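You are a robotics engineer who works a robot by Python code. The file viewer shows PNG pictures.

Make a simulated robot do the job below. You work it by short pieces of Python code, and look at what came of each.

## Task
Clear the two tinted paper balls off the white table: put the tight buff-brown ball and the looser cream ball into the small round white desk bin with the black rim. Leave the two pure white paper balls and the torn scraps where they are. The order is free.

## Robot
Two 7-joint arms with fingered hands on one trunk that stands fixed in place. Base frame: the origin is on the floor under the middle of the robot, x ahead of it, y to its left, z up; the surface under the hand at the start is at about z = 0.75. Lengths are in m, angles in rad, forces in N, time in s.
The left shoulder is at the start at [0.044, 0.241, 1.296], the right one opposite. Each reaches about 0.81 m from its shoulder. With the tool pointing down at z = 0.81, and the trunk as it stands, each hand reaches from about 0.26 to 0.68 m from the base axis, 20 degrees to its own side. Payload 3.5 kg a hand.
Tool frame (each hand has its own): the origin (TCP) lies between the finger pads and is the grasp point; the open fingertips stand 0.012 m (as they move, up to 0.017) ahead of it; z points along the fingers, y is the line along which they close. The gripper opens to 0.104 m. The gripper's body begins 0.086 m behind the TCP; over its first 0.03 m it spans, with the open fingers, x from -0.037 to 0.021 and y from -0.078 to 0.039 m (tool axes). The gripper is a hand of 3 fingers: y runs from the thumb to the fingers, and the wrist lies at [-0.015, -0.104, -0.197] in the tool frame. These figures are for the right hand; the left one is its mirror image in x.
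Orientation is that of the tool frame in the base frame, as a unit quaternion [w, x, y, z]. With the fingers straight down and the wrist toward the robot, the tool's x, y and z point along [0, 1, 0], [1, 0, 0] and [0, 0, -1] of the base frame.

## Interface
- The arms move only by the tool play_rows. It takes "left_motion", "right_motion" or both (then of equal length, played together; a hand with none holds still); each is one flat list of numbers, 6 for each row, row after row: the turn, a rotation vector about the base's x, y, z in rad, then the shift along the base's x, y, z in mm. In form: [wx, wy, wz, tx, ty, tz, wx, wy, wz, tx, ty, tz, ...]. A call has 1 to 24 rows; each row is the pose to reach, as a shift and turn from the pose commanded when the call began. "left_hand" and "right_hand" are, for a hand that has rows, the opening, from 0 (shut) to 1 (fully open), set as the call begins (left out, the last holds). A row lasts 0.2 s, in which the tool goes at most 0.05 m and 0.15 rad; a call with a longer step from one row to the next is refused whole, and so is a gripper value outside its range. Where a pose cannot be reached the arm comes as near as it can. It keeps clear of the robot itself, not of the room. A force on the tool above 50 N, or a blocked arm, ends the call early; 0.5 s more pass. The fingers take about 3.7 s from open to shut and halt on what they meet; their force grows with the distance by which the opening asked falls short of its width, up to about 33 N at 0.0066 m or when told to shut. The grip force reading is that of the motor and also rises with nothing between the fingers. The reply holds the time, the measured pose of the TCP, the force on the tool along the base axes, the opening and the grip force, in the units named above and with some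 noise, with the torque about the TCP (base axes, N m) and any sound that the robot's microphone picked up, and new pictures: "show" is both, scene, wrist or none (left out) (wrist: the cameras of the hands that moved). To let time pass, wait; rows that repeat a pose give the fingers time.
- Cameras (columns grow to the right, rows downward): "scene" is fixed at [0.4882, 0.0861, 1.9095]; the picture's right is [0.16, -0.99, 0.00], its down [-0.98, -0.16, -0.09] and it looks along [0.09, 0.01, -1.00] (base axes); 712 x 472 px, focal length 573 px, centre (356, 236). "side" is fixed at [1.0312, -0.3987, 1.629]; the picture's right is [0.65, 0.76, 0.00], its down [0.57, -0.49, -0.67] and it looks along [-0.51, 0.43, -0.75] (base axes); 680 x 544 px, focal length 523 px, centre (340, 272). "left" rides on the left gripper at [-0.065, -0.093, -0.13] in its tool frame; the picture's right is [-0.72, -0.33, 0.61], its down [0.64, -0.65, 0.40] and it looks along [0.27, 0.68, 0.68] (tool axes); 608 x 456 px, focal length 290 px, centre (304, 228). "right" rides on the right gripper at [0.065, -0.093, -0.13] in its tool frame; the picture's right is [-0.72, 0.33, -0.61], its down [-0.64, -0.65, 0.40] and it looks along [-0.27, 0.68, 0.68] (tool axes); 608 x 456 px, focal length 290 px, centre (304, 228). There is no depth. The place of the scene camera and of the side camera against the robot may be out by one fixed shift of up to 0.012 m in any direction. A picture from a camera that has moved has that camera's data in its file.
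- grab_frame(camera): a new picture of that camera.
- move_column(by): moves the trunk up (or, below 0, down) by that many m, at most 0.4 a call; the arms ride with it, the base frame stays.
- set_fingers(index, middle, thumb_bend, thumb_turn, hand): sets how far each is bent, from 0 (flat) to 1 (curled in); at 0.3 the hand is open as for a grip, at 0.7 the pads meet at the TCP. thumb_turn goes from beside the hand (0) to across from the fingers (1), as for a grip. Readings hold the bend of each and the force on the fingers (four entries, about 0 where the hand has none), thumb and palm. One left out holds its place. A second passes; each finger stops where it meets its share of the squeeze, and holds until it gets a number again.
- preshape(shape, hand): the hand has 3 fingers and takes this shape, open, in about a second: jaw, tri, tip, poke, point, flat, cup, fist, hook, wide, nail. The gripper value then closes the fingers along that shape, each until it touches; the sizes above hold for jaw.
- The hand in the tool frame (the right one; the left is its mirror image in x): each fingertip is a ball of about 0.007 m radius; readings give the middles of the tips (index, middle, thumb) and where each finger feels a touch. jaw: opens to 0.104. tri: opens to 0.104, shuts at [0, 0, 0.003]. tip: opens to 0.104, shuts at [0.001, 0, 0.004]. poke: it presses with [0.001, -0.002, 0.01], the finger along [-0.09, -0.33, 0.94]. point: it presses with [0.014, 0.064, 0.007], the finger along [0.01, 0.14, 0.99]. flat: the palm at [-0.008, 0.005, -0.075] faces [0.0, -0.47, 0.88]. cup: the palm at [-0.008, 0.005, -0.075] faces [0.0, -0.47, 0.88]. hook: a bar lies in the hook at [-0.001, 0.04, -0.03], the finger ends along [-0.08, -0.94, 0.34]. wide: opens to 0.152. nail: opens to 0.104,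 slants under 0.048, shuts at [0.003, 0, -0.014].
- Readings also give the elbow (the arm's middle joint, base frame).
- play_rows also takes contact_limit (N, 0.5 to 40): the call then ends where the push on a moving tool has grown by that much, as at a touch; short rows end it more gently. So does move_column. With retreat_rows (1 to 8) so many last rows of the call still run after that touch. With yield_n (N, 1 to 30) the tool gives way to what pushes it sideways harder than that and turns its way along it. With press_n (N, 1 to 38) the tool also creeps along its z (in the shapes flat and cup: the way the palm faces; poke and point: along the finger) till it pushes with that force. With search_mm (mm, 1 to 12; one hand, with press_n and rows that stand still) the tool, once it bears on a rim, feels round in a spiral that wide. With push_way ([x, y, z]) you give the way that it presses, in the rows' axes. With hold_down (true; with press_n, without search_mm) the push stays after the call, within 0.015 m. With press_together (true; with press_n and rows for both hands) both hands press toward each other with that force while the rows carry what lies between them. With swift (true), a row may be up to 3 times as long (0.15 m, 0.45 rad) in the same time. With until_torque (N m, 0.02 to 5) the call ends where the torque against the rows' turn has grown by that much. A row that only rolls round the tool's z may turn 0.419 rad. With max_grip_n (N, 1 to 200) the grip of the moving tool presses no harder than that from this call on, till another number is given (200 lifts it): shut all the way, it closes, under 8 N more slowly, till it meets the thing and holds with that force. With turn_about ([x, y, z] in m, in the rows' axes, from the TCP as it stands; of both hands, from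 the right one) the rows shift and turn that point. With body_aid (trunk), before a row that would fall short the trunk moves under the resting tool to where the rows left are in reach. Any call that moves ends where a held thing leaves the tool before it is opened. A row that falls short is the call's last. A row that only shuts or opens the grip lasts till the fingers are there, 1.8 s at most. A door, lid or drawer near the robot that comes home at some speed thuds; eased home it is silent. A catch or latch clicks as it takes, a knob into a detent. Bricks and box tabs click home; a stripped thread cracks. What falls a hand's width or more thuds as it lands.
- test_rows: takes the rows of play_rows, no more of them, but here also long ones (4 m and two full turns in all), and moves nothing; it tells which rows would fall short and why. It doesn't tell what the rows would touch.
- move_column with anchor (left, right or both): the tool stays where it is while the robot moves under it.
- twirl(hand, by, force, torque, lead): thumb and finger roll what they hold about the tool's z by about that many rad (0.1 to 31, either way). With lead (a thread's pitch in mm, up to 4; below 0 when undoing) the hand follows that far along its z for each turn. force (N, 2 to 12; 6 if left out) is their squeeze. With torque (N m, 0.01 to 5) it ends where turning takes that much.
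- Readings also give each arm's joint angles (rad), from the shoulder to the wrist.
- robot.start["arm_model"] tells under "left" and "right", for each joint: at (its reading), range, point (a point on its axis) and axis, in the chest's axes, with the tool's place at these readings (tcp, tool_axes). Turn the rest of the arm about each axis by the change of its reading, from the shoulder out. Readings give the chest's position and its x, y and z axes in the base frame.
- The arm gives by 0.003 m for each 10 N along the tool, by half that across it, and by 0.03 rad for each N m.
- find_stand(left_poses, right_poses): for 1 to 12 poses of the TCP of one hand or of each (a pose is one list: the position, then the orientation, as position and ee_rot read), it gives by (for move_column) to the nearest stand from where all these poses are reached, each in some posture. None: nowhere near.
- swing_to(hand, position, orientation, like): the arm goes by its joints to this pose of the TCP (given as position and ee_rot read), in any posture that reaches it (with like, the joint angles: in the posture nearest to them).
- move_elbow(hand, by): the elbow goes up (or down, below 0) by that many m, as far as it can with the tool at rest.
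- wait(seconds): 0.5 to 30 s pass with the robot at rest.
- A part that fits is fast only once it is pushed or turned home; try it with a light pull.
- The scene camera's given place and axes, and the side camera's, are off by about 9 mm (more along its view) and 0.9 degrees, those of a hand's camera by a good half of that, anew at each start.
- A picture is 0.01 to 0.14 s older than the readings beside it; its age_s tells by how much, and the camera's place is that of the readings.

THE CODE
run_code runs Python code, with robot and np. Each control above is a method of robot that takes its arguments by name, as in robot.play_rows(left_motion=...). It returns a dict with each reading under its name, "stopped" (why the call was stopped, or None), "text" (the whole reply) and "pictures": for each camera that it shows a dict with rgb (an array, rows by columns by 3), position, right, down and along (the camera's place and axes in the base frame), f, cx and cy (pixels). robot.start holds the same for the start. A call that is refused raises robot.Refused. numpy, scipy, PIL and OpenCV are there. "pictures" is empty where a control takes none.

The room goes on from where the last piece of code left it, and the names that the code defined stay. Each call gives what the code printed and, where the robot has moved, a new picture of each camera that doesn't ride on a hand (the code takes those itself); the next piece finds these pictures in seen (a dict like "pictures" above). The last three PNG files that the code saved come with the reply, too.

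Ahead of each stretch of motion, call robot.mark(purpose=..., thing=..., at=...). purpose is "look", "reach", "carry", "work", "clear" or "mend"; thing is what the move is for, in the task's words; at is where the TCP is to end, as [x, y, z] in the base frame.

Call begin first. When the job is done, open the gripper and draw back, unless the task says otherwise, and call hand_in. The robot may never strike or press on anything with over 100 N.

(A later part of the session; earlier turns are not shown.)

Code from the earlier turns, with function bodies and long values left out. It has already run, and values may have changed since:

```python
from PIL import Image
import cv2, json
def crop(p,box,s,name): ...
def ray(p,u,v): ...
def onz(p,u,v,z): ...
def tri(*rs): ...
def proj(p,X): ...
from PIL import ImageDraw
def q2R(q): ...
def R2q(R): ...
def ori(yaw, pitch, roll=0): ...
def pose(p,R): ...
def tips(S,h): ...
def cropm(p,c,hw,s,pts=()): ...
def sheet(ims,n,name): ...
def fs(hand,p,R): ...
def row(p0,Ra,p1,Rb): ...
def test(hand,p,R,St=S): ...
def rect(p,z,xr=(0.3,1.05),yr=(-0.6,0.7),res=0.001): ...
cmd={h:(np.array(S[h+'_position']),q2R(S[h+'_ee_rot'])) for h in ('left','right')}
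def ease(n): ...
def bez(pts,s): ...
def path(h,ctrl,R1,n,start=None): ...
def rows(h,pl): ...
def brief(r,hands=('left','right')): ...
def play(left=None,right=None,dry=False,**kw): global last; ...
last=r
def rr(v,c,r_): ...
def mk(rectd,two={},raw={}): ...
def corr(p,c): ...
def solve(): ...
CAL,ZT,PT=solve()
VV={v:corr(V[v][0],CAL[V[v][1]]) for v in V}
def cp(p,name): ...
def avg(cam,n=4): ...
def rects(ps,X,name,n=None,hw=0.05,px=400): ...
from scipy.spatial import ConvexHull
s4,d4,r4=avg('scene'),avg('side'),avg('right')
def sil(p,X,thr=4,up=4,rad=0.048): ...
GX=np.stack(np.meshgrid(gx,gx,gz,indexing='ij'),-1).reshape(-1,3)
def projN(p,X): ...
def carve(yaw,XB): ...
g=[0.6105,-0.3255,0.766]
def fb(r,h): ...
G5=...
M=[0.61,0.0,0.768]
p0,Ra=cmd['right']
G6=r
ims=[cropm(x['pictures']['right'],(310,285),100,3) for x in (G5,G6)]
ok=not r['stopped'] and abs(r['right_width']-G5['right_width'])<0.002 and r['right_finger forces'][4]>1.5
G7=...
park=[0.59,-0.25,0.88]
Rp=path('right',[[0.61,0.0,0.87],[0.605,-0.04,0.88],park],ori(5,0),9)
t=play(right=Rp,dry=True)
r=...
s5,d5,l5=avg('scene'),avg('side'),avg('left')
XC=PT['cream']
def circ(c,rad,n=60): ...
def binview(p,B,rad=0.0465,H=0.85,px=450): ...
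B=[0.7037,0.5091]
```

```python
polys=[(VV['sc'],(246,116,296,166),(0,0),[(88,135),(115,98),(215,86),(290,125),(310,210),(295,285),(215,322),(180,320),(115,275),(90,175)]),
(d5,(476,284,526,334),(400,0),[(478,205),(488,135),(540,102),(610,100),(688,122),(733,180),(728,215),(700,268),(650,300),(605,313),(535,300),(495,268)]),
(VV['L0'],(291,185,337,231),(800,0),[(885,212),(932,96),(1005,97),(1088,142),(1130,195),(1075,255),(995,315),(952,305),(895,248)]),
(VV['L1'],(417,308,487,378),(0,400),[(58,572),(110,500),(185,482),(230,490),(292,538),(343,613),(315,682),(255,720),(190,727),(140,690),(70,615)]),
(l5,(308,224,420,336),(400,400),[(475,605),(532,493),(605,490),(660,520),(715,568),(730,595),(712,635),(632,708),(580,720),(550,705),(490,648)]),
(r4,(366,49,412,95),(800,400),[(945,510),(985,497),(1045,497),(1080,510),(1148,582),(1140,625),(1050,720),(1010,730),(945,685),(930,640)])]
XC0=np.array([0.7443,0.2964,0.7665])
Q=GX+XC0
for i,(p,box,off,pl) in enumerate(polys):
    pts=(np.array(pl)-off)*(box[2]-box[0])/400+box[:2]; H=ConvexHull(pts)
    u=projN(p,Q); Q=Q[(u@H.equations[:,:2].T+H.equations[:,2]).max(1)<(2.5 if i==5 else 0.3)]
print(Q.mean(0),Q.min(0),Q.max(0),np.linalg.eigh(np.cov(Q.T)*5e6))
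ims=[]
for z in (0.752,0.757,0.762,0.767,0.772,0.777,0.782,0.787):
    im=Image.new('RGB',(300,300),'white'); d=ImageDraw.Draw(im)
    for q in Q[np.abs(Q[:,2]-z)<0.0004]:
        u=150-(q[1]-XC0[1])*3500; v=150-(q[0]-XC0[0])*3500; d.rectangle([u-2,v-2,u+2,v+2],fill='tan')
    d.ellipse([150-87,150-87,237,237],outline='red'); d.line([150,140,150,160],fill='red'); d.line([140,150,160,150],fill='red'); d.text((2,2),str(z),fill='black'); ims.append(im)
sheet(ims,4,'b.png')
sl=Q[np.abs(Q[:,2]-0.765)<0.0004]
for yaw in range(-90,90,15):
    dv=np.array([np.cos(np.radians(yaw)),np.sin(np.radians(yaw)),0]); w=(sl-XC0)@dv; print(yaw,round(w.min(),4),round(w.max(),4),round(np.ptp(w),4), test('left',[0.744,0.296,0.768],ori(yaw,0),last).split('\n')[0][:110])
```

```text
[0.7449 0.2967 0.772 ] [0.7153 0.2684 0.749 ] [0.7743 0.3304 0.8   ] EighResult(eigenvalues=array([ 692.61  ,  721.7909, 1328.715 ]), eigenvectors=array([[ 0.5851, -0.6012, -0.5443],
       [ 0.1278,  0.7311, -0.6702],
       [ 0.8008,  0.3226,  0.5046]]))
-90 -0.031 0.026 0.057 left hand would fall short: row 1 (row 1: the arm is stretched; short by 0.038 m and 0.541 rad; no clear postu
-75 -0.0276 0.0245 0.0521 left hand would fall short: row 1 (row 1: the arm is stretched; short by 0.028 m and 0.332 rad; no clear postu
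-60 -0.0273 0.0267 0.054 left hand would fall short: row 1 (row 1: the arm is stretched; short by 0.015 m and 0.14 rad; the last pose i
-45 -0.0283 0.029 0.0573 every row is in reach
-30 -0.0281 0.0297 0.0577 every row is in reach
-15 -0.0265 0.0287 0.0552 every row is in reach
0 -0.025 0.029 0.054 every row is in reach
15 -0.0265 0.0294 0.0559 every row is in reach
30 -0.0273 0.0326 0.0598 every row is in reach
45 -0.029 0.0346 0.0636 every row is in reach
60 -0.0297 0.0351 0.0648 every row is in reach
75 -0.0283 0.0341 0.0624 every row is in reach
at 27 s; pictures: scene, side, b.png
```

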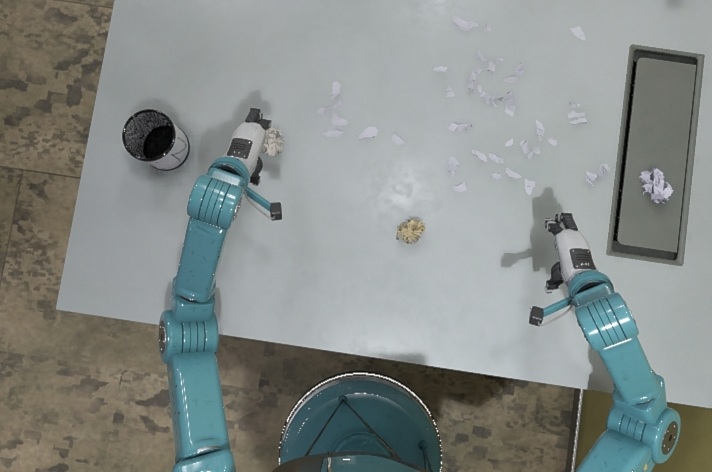

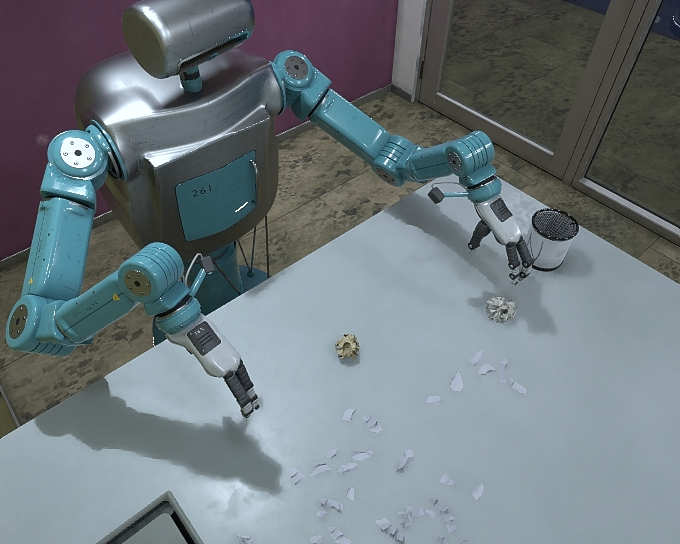

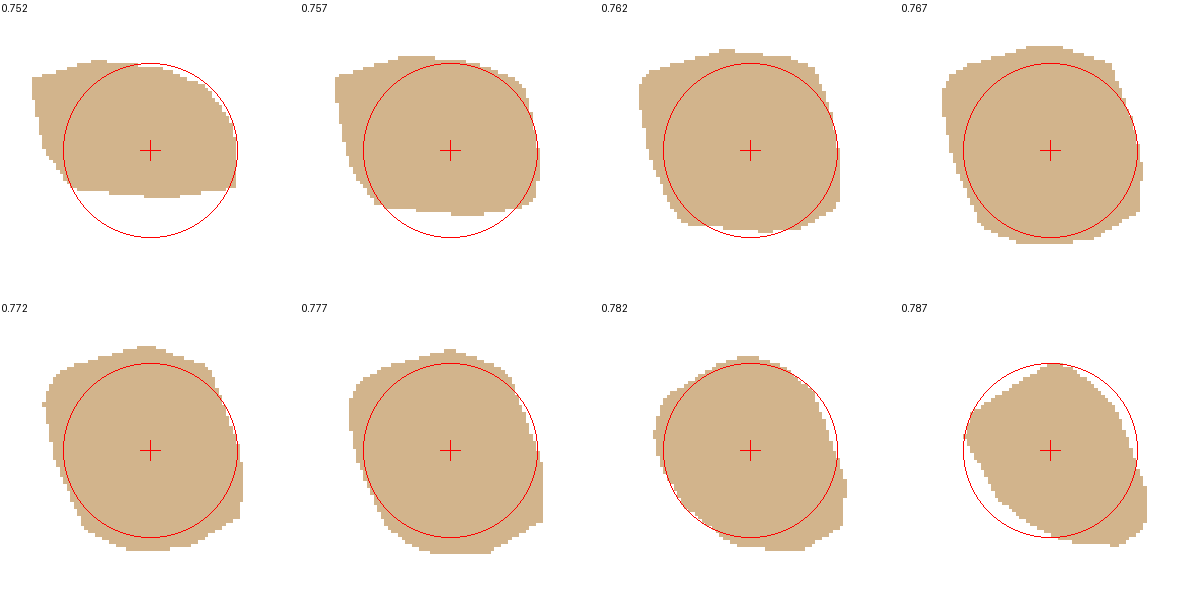

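```python
g=[0.7448,0.296,0.772]
cmd['left']=(np.array([0.70,0.295,0.8705]),ori(0,5))
Lp=path('left',[[0.7448,0.296,0.85],[0.7448,0.296,0.82],g],ori(0,0),7)
r=play(left=Lp,dry=True)
if 'fall short' not in r['text']:
    robot.mark(purpose='reach',thing='the looser cream ball',at=g)
    r=play(left=Lp,left_hand=0.8,show='wrist'); fb(r,'left'); H1=r
    if not r['stopped'] and np.linalg.norm(r['left_contact_force'])<4:
        r=play(left=[cmd['left']],left_hand=0,max_grip_n=3,show='wrist'); fb(r,'left'); H2=r
        sheet([cropm(x['pictures']['left'],(300,280),100,3) for x in (H1,H2)],2,'a.png')
```

```text
every row is in reach
left fingertips at the last pose, as now bent (base frame): [[0.797, 0.29, 0.767], [0.798, 0.307, 0.767], [0.692, 0.297, 0.768]]
28.7 None {'position': [0.745, 0.2957, 0.7707], 'width': 0.0845, 'gripper_force': 0.0, 'finger forces': [0.0, 0.1, 0.0, 0.1, 0.0, 0.0], 'fingertips': [[-0.0063, 0.0495, 0.0043], [0.0119, 0.0479, 0.0036], [0.0002, -0.0483, 0.0019]], 'touch': None, 'contact_force': [-0.4, -0.7, -0.4], 'mean force': None, 'elbow': [0.3685, 0.3343, 0.8921]} None
30.8 None {'position': [0.7448, 0.2959, 0.7712], 'width': 0.0505, 'gripper_force': 3.1, 'finger forces': [1.6, 0.5, 0.1, 0.0, 2.0, 0.0], 'fingertips': [[-0.0059, 0.0264, 0.0044], [0.0109, 0.0277, 0.0046], [-0.0005, -0.0392, 0.0037]], 'touch': [[-0.006, 0.0227, 0.0052], [0.0094, 0.0218, 0.0047], [0.0002, -0.0335, -0.0071]], 'contact_force': [-1.2, -1.2, 0.7], 'mean force': [-0.16, -0.03, -0.21], 'elbow': [0.3685, 0.3343, 0.8921]} None
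at 31 s; pictures: scene, side, a.png
```

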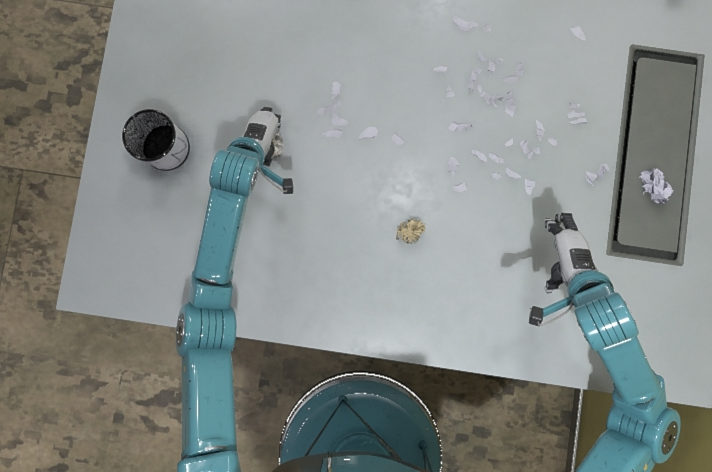

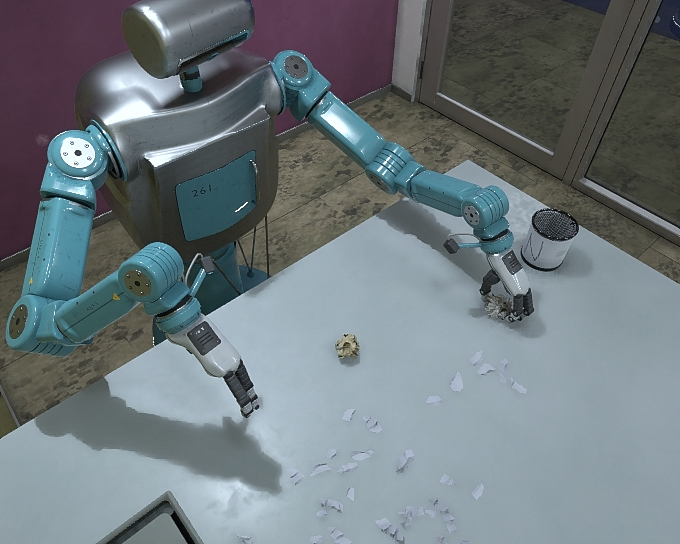

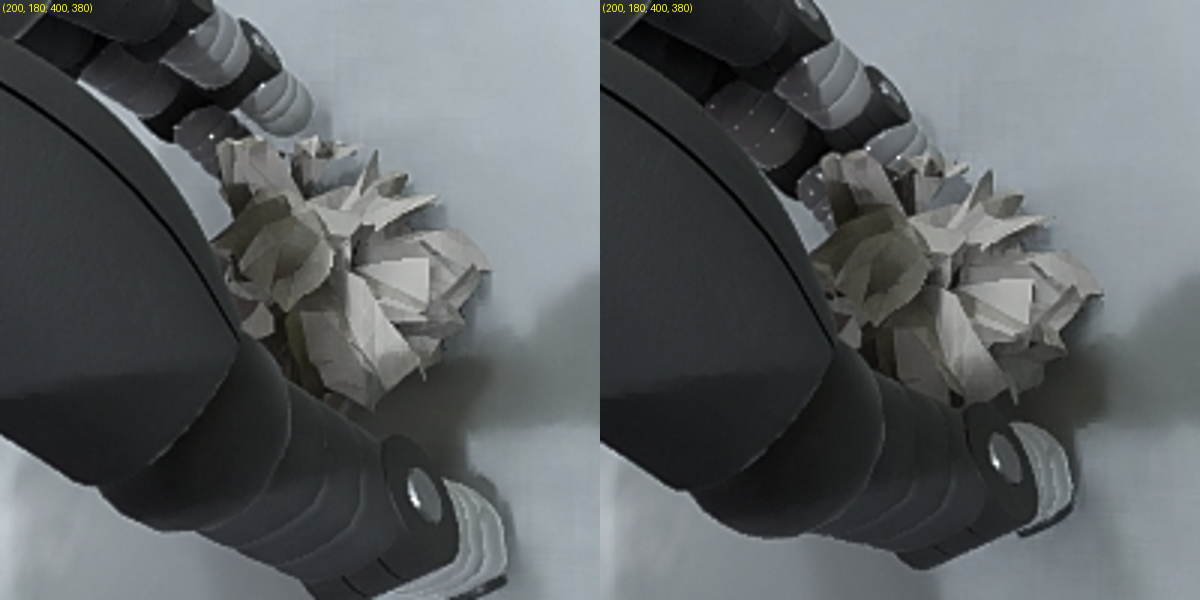

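```python
BC=np.array([0.704,0.5095,0.869])
Rb=ori(18,0); T=BC-Rb.apply([0,-0.005,0]); print(T)
p0,Ra=cmd['left']
lift=[(p0+[0,0,dz],Ra) for dz in (0.006,0.014,0.026)]
Lp=path('left',[[p0[0],p0[1],0.90],[0.735,0.35,0.93],[T[0],T[1],0.93],[T[0],T[1],0.93],T],Rb,13,start=lift[-1])
for p,_ in Lp: print(p, round(np.linalg.norm(p[:2]-BC[:2]),3))
Lp=lift+Lp
t=play(left=Lp,dry=True)
clear=all(p[2]>0.888 or np.linalg.norm(p[:2]-T[:2])<0.008 or np.linalg.norm(p[:2]-T[:2])>0.11 for p,_ in Lp)
if 'fall short' not in t['text'] and clear:
    robot.mark(purpose='carry',thing='the looser cream ball',at=[float(a) for a in T])
    r=play(left=Lp,show='wrist'); fb(r,'left'); H3=r
    p=cp(r['pictures']['left'],'left')
    im=crop(p,(0,0,608,456),2,'a.png'); d=ImageDraw.Draw(im)
    for u in projN(p,circ([BC[0],BC[1],0.852],0.0475))*2: d.ellipse([u[0]-2,u[1]-2,u[0]+2,u[1]+2],fill='red')
    im.save('a.png')
    sheet([cropm(avg('scene'),(152,138),50,6),cropm(avg('side'),(552,222),50,6)],2,'b.png')
```

```text
[0.7088 0.511  0.869 ]
[0.7448 0.2961 0.8051] 0.217
[0.7445 0.2975 0.8223] 0.216
[0.7435 0.3035 0.8473] 0.21
[0.7407 0.3196 0.8746] 0.193
[0.7365 0.3439 0.8946] 0.169
[0.7317 0.3725 0.9079] 0.14
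[0.7266 0.4028 0.9163] 0.109
[0.7215 0.434  0.9208] 0.078
[0.7163 0.4654 0.9212] 0.046
[0.7113 0.4958 0.9138] 0.016
[0.709  0.5098 0.8933] 0.005
[0.7088 0.511  0.8761] 0.005
[0.7088 0.511  0.869 ] 0.005
every row is in reach
left fingertips at the last pose, as now bent (base frame): [[0.737, 0.514, 0.864], [0.733, 0.531, 0.864], [0.672, 0.5, 0.865]]
34.3 None {'position': [0.7111, 0.5118, 0.8678], 'width': 0.0439, 'gripper_force': 3.1, 'finger forces': [1.8, 0.8, 0.0, 0.0, 2.5, 0.0], 'fingertips': [[-0.0052, 0.0247, 0.0035], [0.0108, 0.0248, 0.0038], [-0.0011, -0.0365, 0.0033]], 'touch': [[-0.0052, 0.0193, 0.0053], [0.0101, 0.0182, 0.0036], [-0.0011, -0.0308, -0.0055]], 'contact_force': [0.5, 0.5, 0.6], 'mean force': None, 'elbow': [0.3621, 0.4105, 0.9625]} None
at 34 s; pictures: scene, side, a.png, b.png
```

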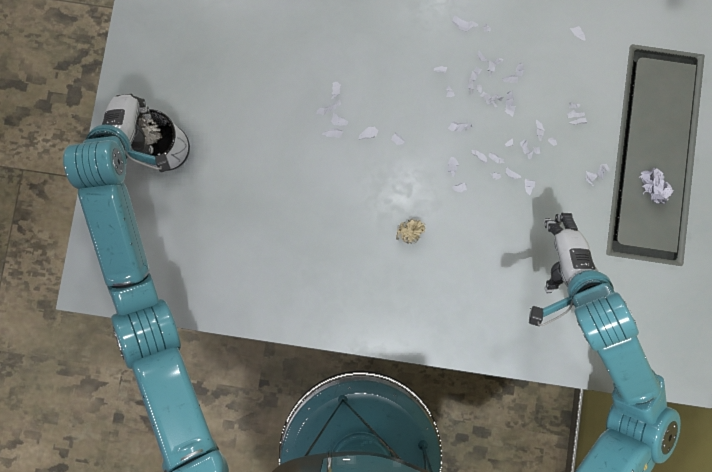

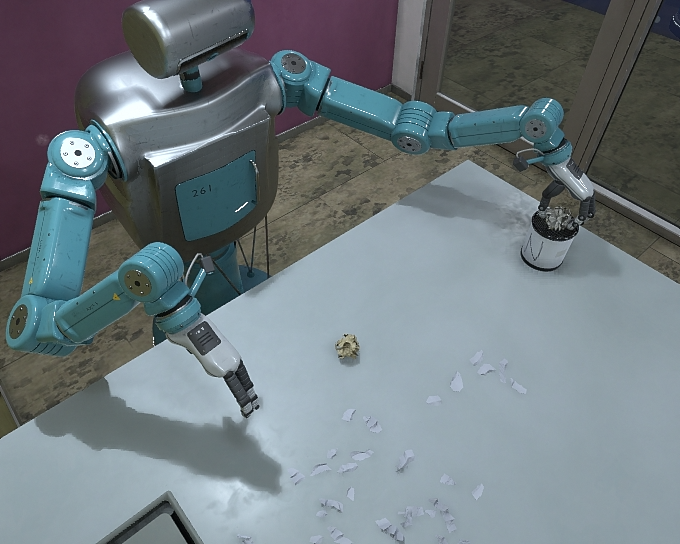

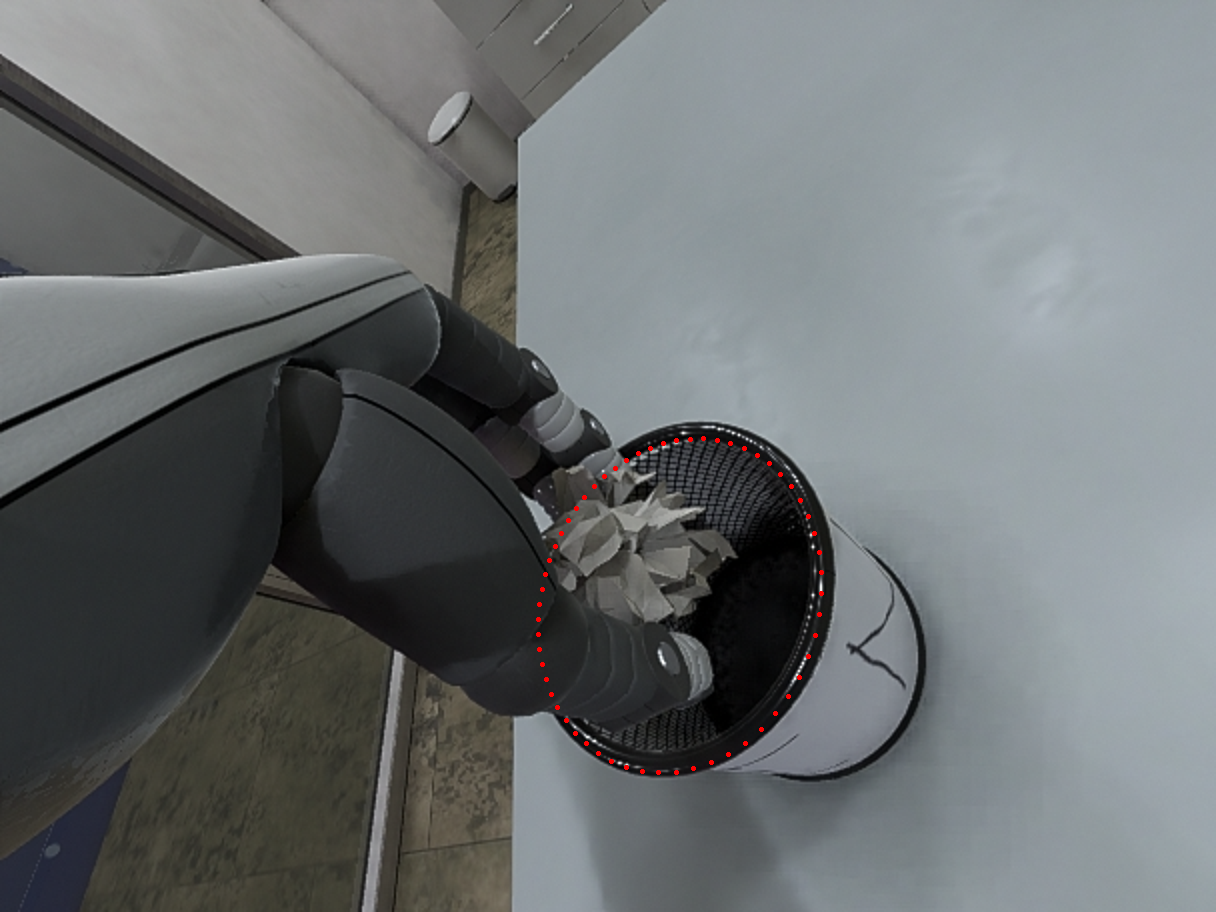

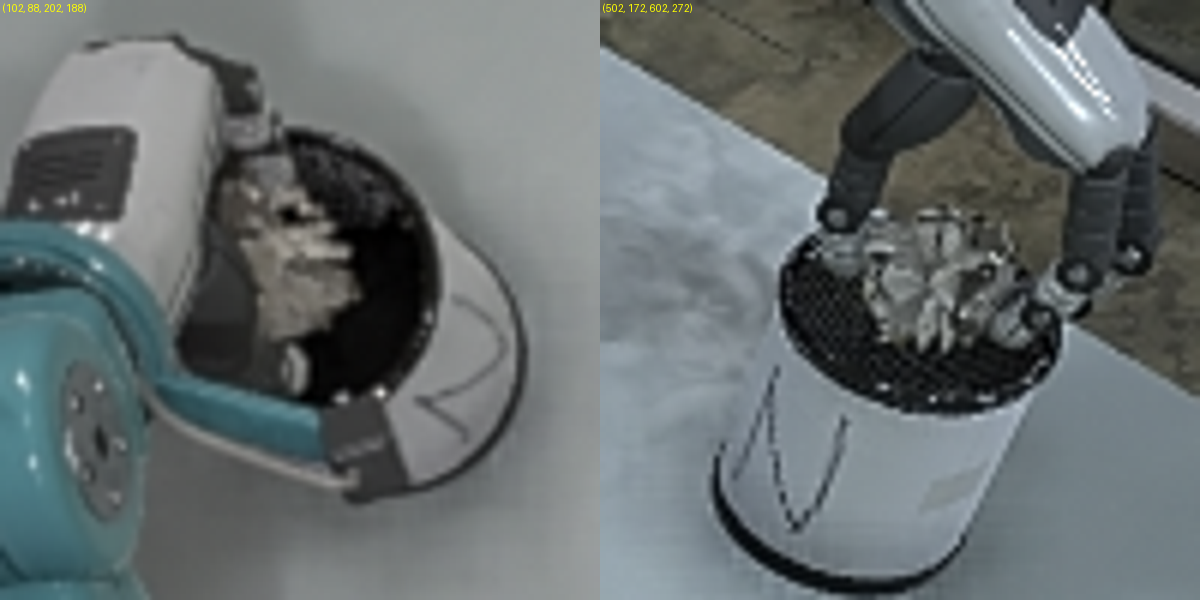

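```python
robot.mark(purpose='clear',thing='the looser cream ball',at=[float(a) for a in T])
r=play(left=[cmd['left']],left_hand=0.68,show='wrist'); fb(r,'left')
crop(r['pictures']['left'],(0,0,608,456),2,'a.png')
s6,d6,r6=avg('scene'),avg('side'),avg('right')
X,e=tri(ray(s6,410.8,230.7),ray(d6,347.7,346.3)); print(X,e)
rects([s6,d6,avg('left')],np.array([0.606,-0.0065,0.7665]),'b.png')
for yaw in (10,20,30): print(yaw,test('left',[0.6085,-0.003,0.7675],ori(yaw,0),last))
```

```text
35.8 None {'position': [0.7113, 0.5113, 0.8686], 'width': 0.0713, 'gripper_force': 0.0, 'finger forces': [0.0, 1.6, 0.0, 0.0, 0.0, 0.1], 'fingertips': [[-0.0062, 0.0433, 0.0034], [0.011, 0.0427, 0.004], [-0.0006, -0.045, 0.004]], 'touch': [None, [0.007, 0.0422, 0.0121], None], 'contact_force': [-1.1, -0.8, 1.2], 'mean force': [0.14, -0.15, 0.48], 'elbow': [0.357, 0.4097, 0.9614]} None
[ 0.6066 -0.0064  0.7706] [0.0001229408081375828, 0.0001229408081374762]
10 every row is in reach
left fingertips at the last pose, as now bent (base frame): [[0.65, -0.001, 0.763], [0.646, 0.015, 0.763], [0.563, -0.011, 0.764]]
20 every row is in reach
left fingertips at the last pose, as now bent (base frame): [[0.649, 0.006, 0.763], [0.642, 0.022, 0.763], [0.565, -0.018, 0.764]]
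30 every row is in reach
left fingertips at the last pose, as now bent (base frame): [[0.647, 0.014, 0.763], [0.637, 0.028, 0.763], [0.569, -0.025, 0.764]]
at 36 s; pictures: scene, side, a.png, b.png
```

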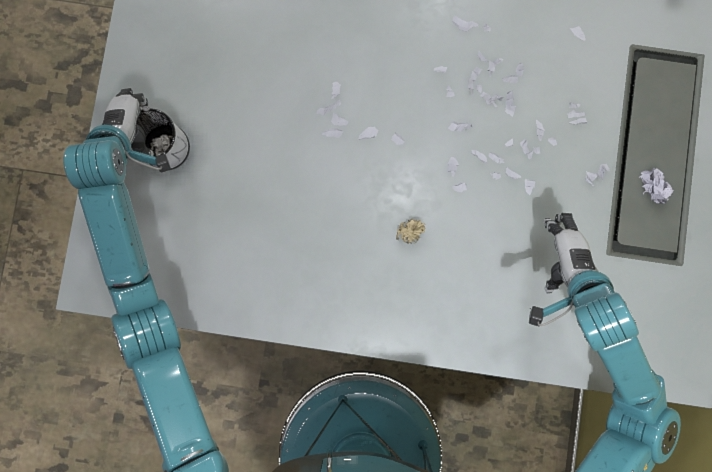

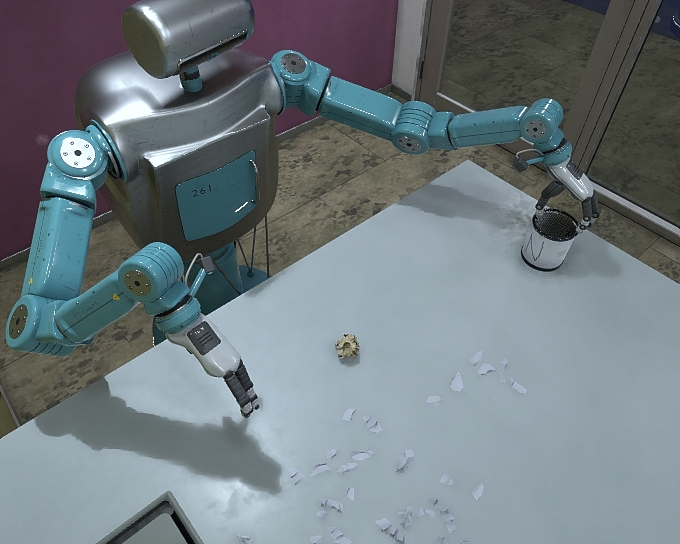

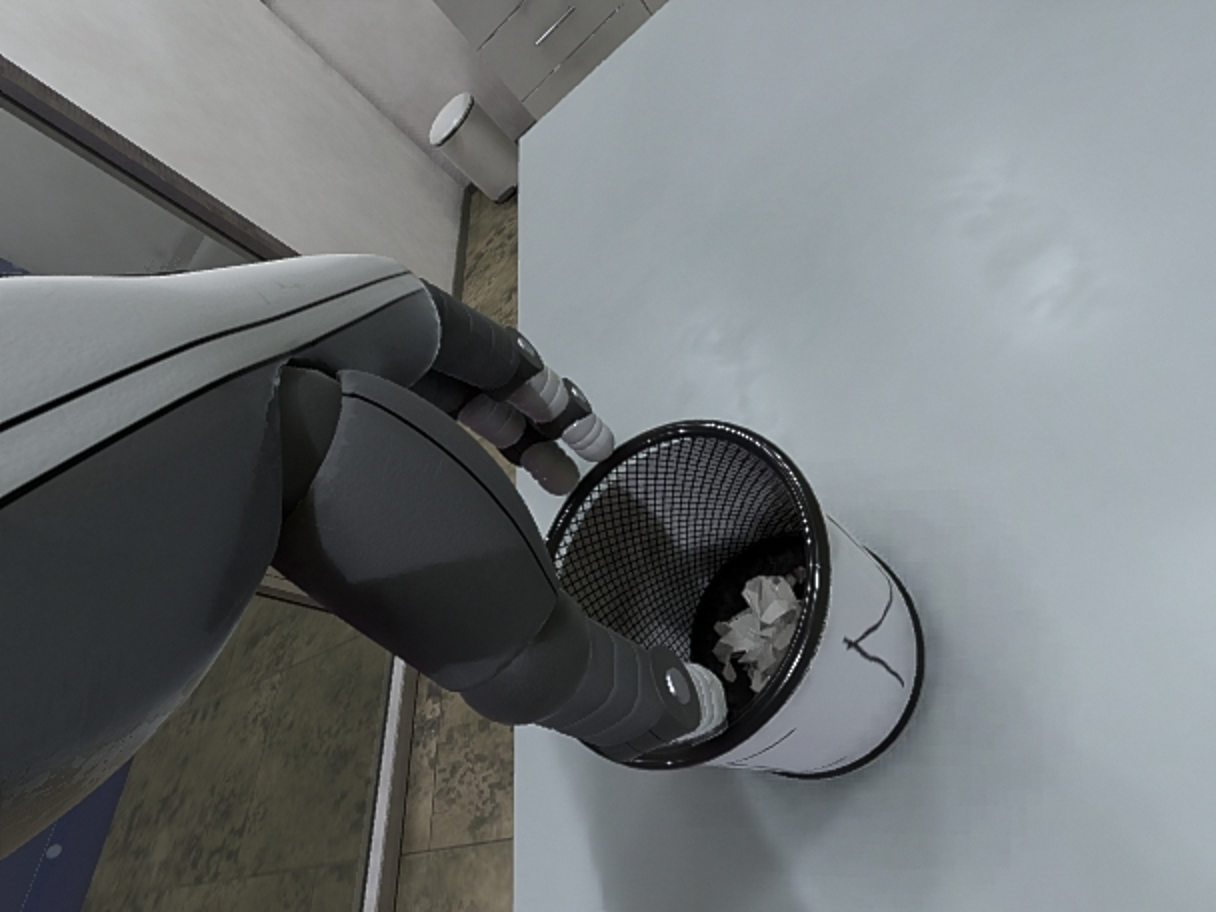

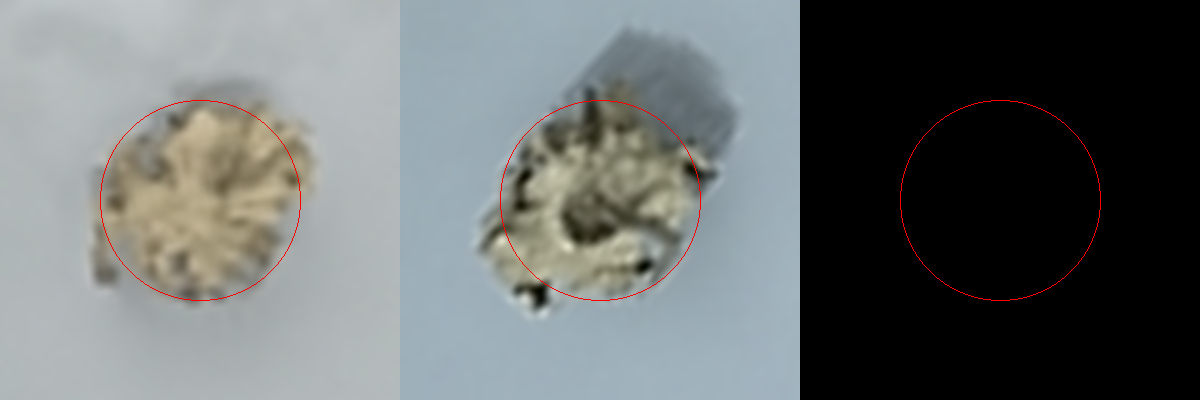

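```python
g=[0.6085,-0.003,0.768]
p0,Ra=cmd['left']
lift=[(p0+[0,0,dz],Ra) for dz in (0.012,)]
Lp=lift+path('left',[[p0[0],p0[1],0.93],[0.68,0.40,0.93],[g[0],g[1],0.90],[g[0],g[1],0.87],[g[0],g[1],0.84],g],ori(27,0),19,start=lift[-1])
for p,_ in Lp: print(p)
t=play(left=Lp,dry=True)
clear=all(p[2]>0.812 or np.linalg.norm(p[:2]-g[:2])<0.004 for p,_ in Lp)
if 'fall short' not in t['text'] and clear:
    robot.mark(purpose='reach',thing='the tight buff-brown ball',at=g)
    r=play(left=Lp,show='wrist'); fb(r,'left'); J1=r
    p=cp(r['pictures']['left'],'left')
    im=cropm(p,(300,280),110,4,[proj(p,[0.606,-0.0062,0.7675]),proj(p,r['left_position'])]); im.save('a.png')
```

```text
[0.7088 0.511  0.881 ]
[0.7085 0.51   0.8877]
[0.706  0.4994 0.8998]
[0.701  0.4767 0.908 ]
[0.6943 0.4451 0.9127]
[0.6863 0.4062 0.9147]
[0.6781 0.3655 0.9147]
[0.6701 0.3247 0.9133]
[0.6622 0.284  0.9107]
[0.6543 0.2433 0.9072]
[0.6466 0.2027 0.9028]
[0.639  0.1622 0.8972]
[0.6314 0.122  0.8901]
[0.624  0.0821 0.8809]
[0.6169 0.0434 0.8676]
[0.611  0.0111 0.8456]
[ 0.6088 -0.0014  0.8162]
[ 0.6085 -0.0029  0.7914]
[ 0.6085 -0.003   0.7749]
[ 0.6085 -0.003   0.768 ]
every row is in reach
left fingertips at the last pose, as now bent (base frame): [[0.65, 0.012, 0.763], [0.642, 0.026, 0.763], [0.57, -0.022, 0.764]]
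40.2 None {'position': [0.6082, -0.0019, 0.7656], 'width': 0.0695, 'gripper_force': 0.0, 'finger forces': [0.0, 0.0, 0.1, 0.1, 0.0, 0.1], 'fingertips': [[-0.0054, 0.042, 0.0043], [0.0117, 0.0434, 0.0044], [-0.0001, -0.0434, 0.0028]], 'touch': None, 'contact_force': [0.7, 0.2, 0.0], 'mean force': None, 'elbow': [0.412, 0.2281, 0.9491]} None
at 40 s; pictures: scene, side, a.png
```

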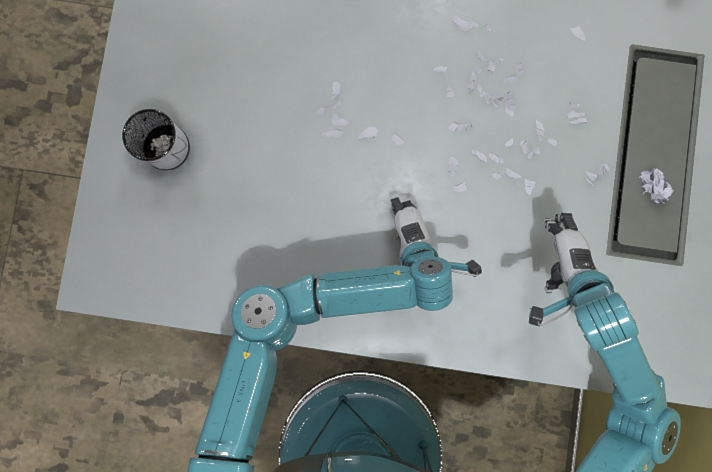

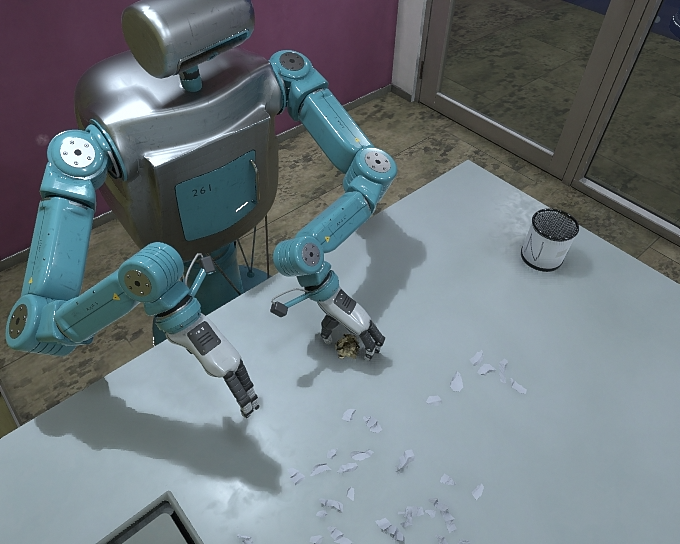

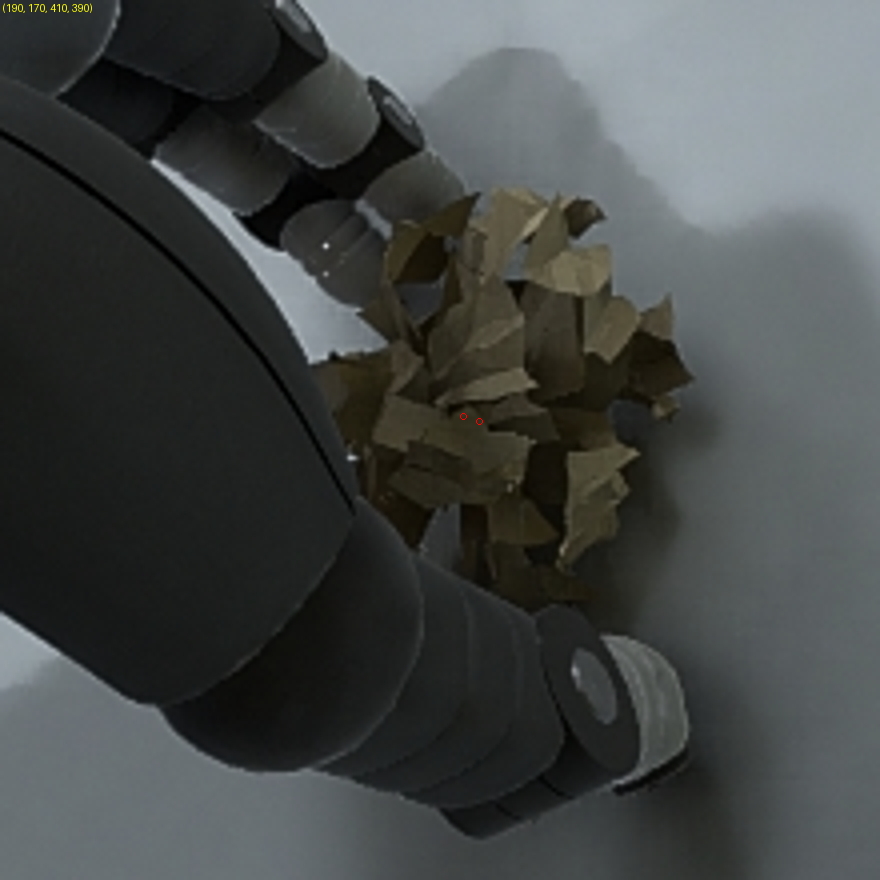

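```python
r=play(left=[cmd['left']],left_hand=0,max_grip_n=3,show='wrist'); fb(r,'left'); J2=r
sheet([cropm(x['pictures']['left'],(300,280),100,3) for x in (J1,J2)],2,'a.png')
```

```text
42.3 None {'position': [0.6076, -0.0013, 0.7677], 'width': 0.0411, 'gripper_force': 2.6, 'finger forces': [1.5, 1.3, 0.1, 0.0, 2.4, 0.0], 'fingertips': [[-0.0058, 0.0292, 0.0037], [0.0115, 0.024, 0.0046], [0.0011, -0.0314, 0.0029]], 'touch': [[-0.0072, 0.0235, 0.0051], [0.0087, 0.0175, 0.0044], [-0.0012, -0.0245, 0.0024]], 'contact_force': [0.1, -0.1, 1.0], 'mean force': [0.11, 0.15, 0.11], 'elbow': [0.412, 0.2281, 0.9491]} None
at 42 s; pictures: scene, side, a.png
```

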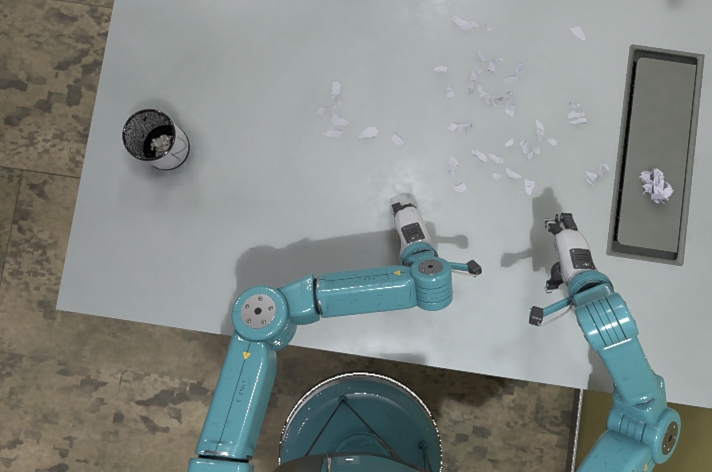

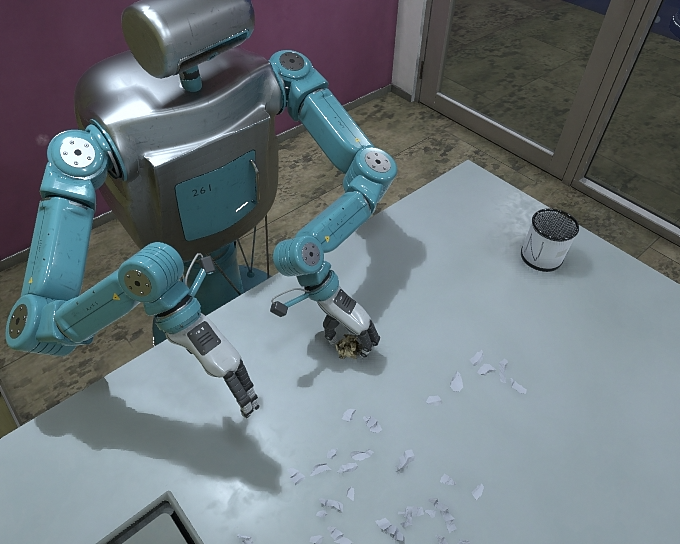

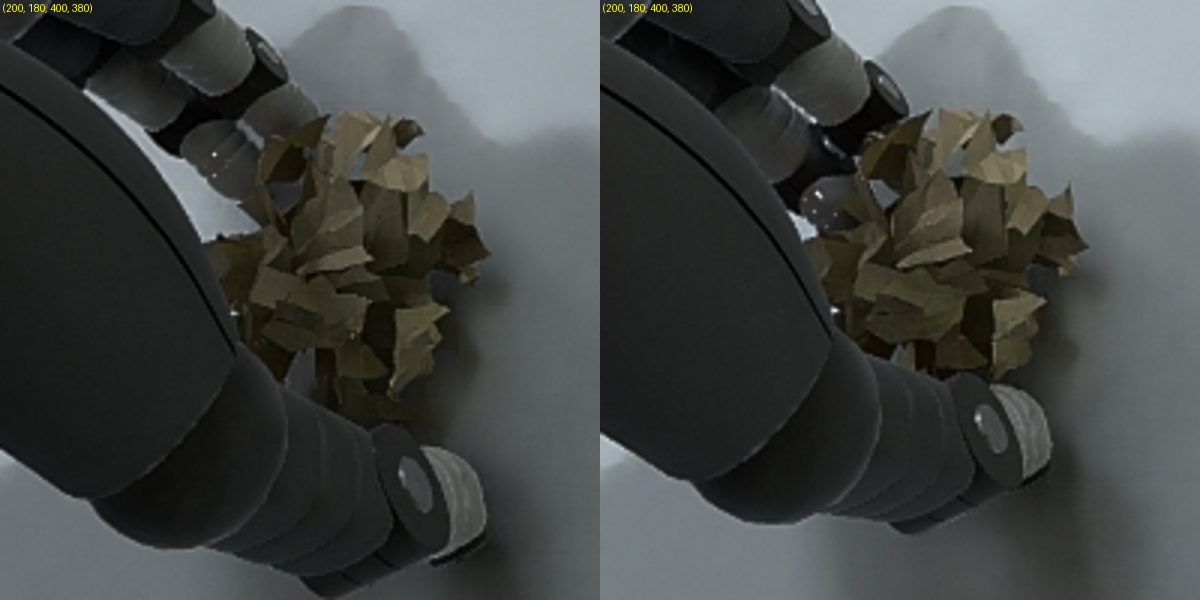

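```python
Rb=ori(20,0); BC=np.array([0.7035,0.509,0.874]); T=BC-Rb.apply([-0.003,-0.001,0]); print(T)
robot.mark(purpose='carry',thing='the tight buff-brown ball',at=[float(a) for a in T])
p0,Ra=cmd['left']
r=play(left=[(p0+[0,0,dz],Ra) for dz in (0.006,0.014,0.024)],show='wrist'); fb(r,'left'); J3=r
sheet([cropm(x['pictures']['left'],(300,280),100,3) for x in (J2,J3)],2,'a.png')
def flow(a,b,box):
    A=cv2.cvtColor(np.asarray(a['rgb']).astype(np.uint8),cv2.COLOR_RGB2GRAY);Bq=cv2.cvtColor(np.asarray(b['rgb']).astype(np.uint8),cv2.COLOR_RGB2GRAY)
    m=np.zeros_like(A); m[box[1]:box[3],box[0]:box[2]]=255
    p=cv2.goodFeaturesToTrack(A,20,0.05,6,mask=m); q,st,_=cv2.calcOpticalFlowPyrLK(A,Bq,p,None,winSize=(13,13))
    return np.median((q-p)[:,0],0),np.abs(q-p).max()
print(flow(J2['pictures']['left'],J3['pictures']['left'],(285,230,345,295)))
print('earlier',flow(G5['pictures']['right'],G6['pictures']['right'],(270,260,330,305)),flow(G6['pictures']['right'],G7['pictures']['right'],(270,260,330,305)))
```

```text
[0.7034 0.5122 0.874 ]
43.4 None {'position': [0.6077, -0.0014, 0.7902], 'width': 0.0396, 'gripper_force': 2.8, 'finger forces': [1.1, 1.0, 0.0, 0.0, 2.1, 0.0], 'fingertips': [[-0.0067, 0.0277, 0.0041], [0.0101, 0.0228, 0.004], [-0.0002, -0.0312, 0.0036]], 'touch': [[-0.008, 0.0227, 0.0052], [0.0087, 0.0169, 0.0047], [-0.0008, -0.0249, 0.0013]], 'contact_force': [0.4, -0.5, 0.1], 'mean force': None, 'elbow': [0.4138, 0.225, 0.9559]} None
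(array([0.5538, 0.7016], dtype=float32), np.float32(34.428528))
earlier (array([1.0413, 0.8049], dtype=float32), np.float32(1.5038757)) (array([-21.6366, -30.3237], dtype=float32), np.float32(173.71149))
at 43 s; pictures: scene, side, a.png
```

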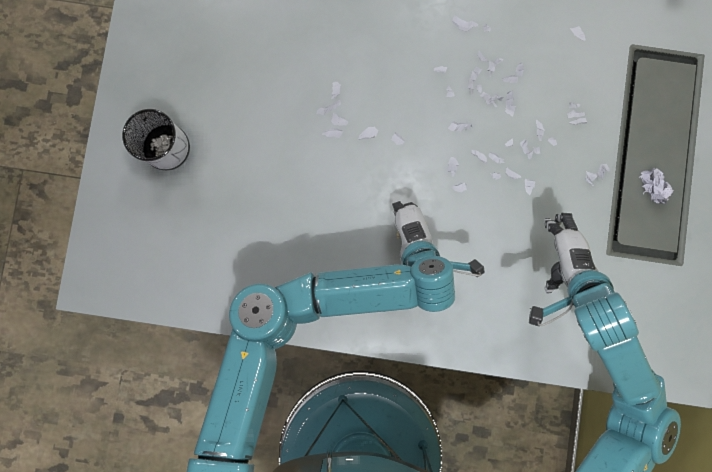

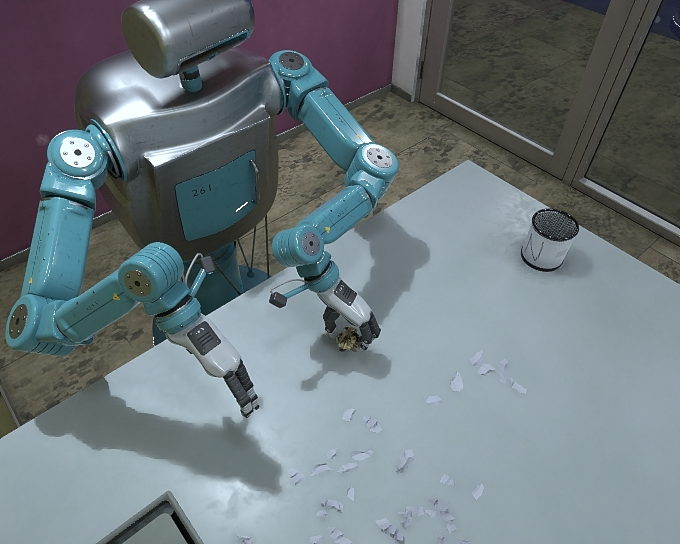

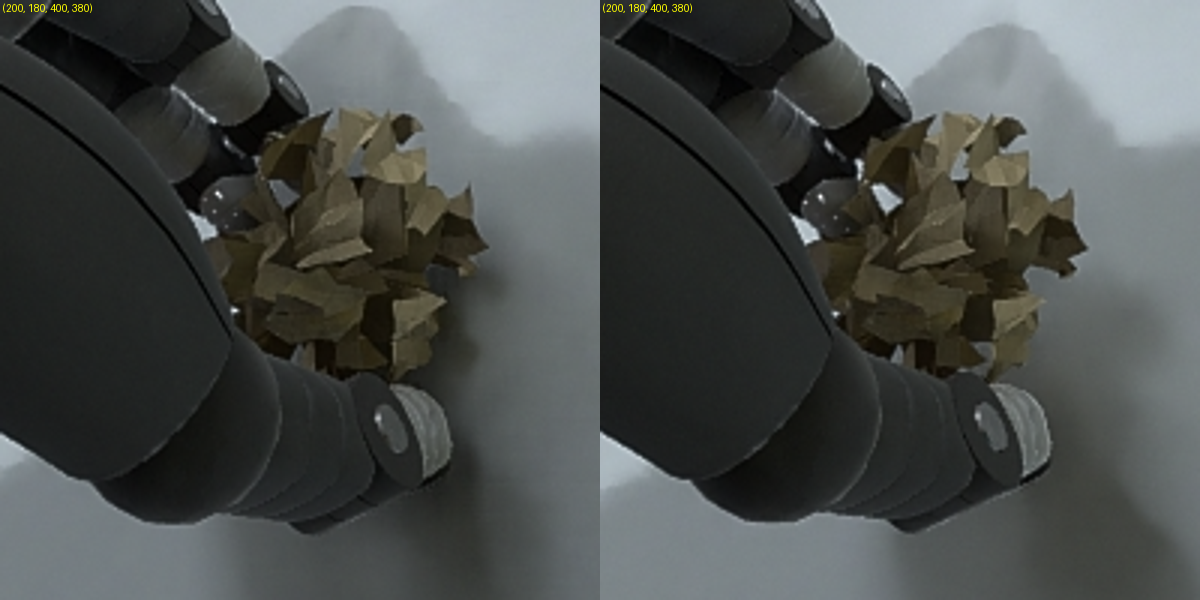

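```python
p0,Ra=cmd['left']
Lp=path('left',[[p0[0],p0[1]+0.02,0.84],[0.65,0.25,0.90],[T[0],T[1],0.935],[T[0],T[1],0.935],[T[0],T[1],0.92],T],Rb,18)
for p,_ in Lp: print(p, round(np.linalg.norm(p[:2]-T[:2]),3))
t=play(left=Lp,dry=True)
clear=all(p[2]>0.89 or np.linalg.norm(p[:2]-T[:2])<0.006 or np.linalg.norm(p[:2]-T[:2])>0.13 for p,_ in Lp)
if 'fall short' not in t['text'] and clear:
    r=play(left=Lp,show='wrist'); fb(r,'left'); J4=r
    p=cp(r['pictures']['left'],'left')
    crop(p,(0,0,608,456),2,'a.png')
    sheet([cropm(avg('scene'),(152,138),50,6),cropm(avg('side'),(552,222),50,6)],2,'b.png')
```

```text
[0.6088 0.0008 0.798 ] 0.52
[0.6105 0.0139 0.8091] 0.507
[0.614  0.0363 0.8215] 0.484
[0.6192 0.0673 0.8345] 0.453
[0.6259 0.106  0.8478] 0.413
[0.633  0.1452 0.8595] 0.374
[0.6403 0.1847 0.87  ] 0.333
[0.6476 0.2244 0.8797] 0.293
[0.6551 0.2642 0.8886] 0.253
[0.6628 0.3042 0.8969] 0.212
[0.6704 0.3443 0.9046] 0.171
[0.6782 0.3845 0.9115] 0.13
[0.6861 0.4248 0.9173] 0.089
[0.6941 0.4654 0.921 ] 0.048
[0.7007 0.4984 0.9183] 0.014
[0.7033 0.5117 0.8984] 0.0
[0.7034 0.5122 0.8812] 0.0
[0.7034 0.5122 0.874 ] 0.0
every row is in reach
left fingertips at the last pose, as now bent (base frame): [[0.731, 0.516, 0.869], [0.722, 0.531, 0.869], [0.675, 0.502, 0.87]]
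47.5 None {'position': [0.7051, 0.5141, 0.8733], 'width': 0.039, 'gripper_force': 2.4, 'finger forces': [1.0, 1.4, 0.1, 0.0, 2.4, 0.1], 'fingertips': [[-0.0068, 0.0256, 0.0037], [0.0113, 0.0225, 0.0041], [0.0011, -0.0299, 0.0032]], 'touch': [[-0.007, 0.0214, 0.0046], [0.0092, 0.0161, 0.0049], [0.0005, -0.0238, 0.0012]], 'contact_force': [0.3, -0.1, 0.1], 'mean force': None, 'elbow': [0.327, 0.4612, 1.0152]} None
at 47 s; pictures: scene, side, a.png, b.png
```

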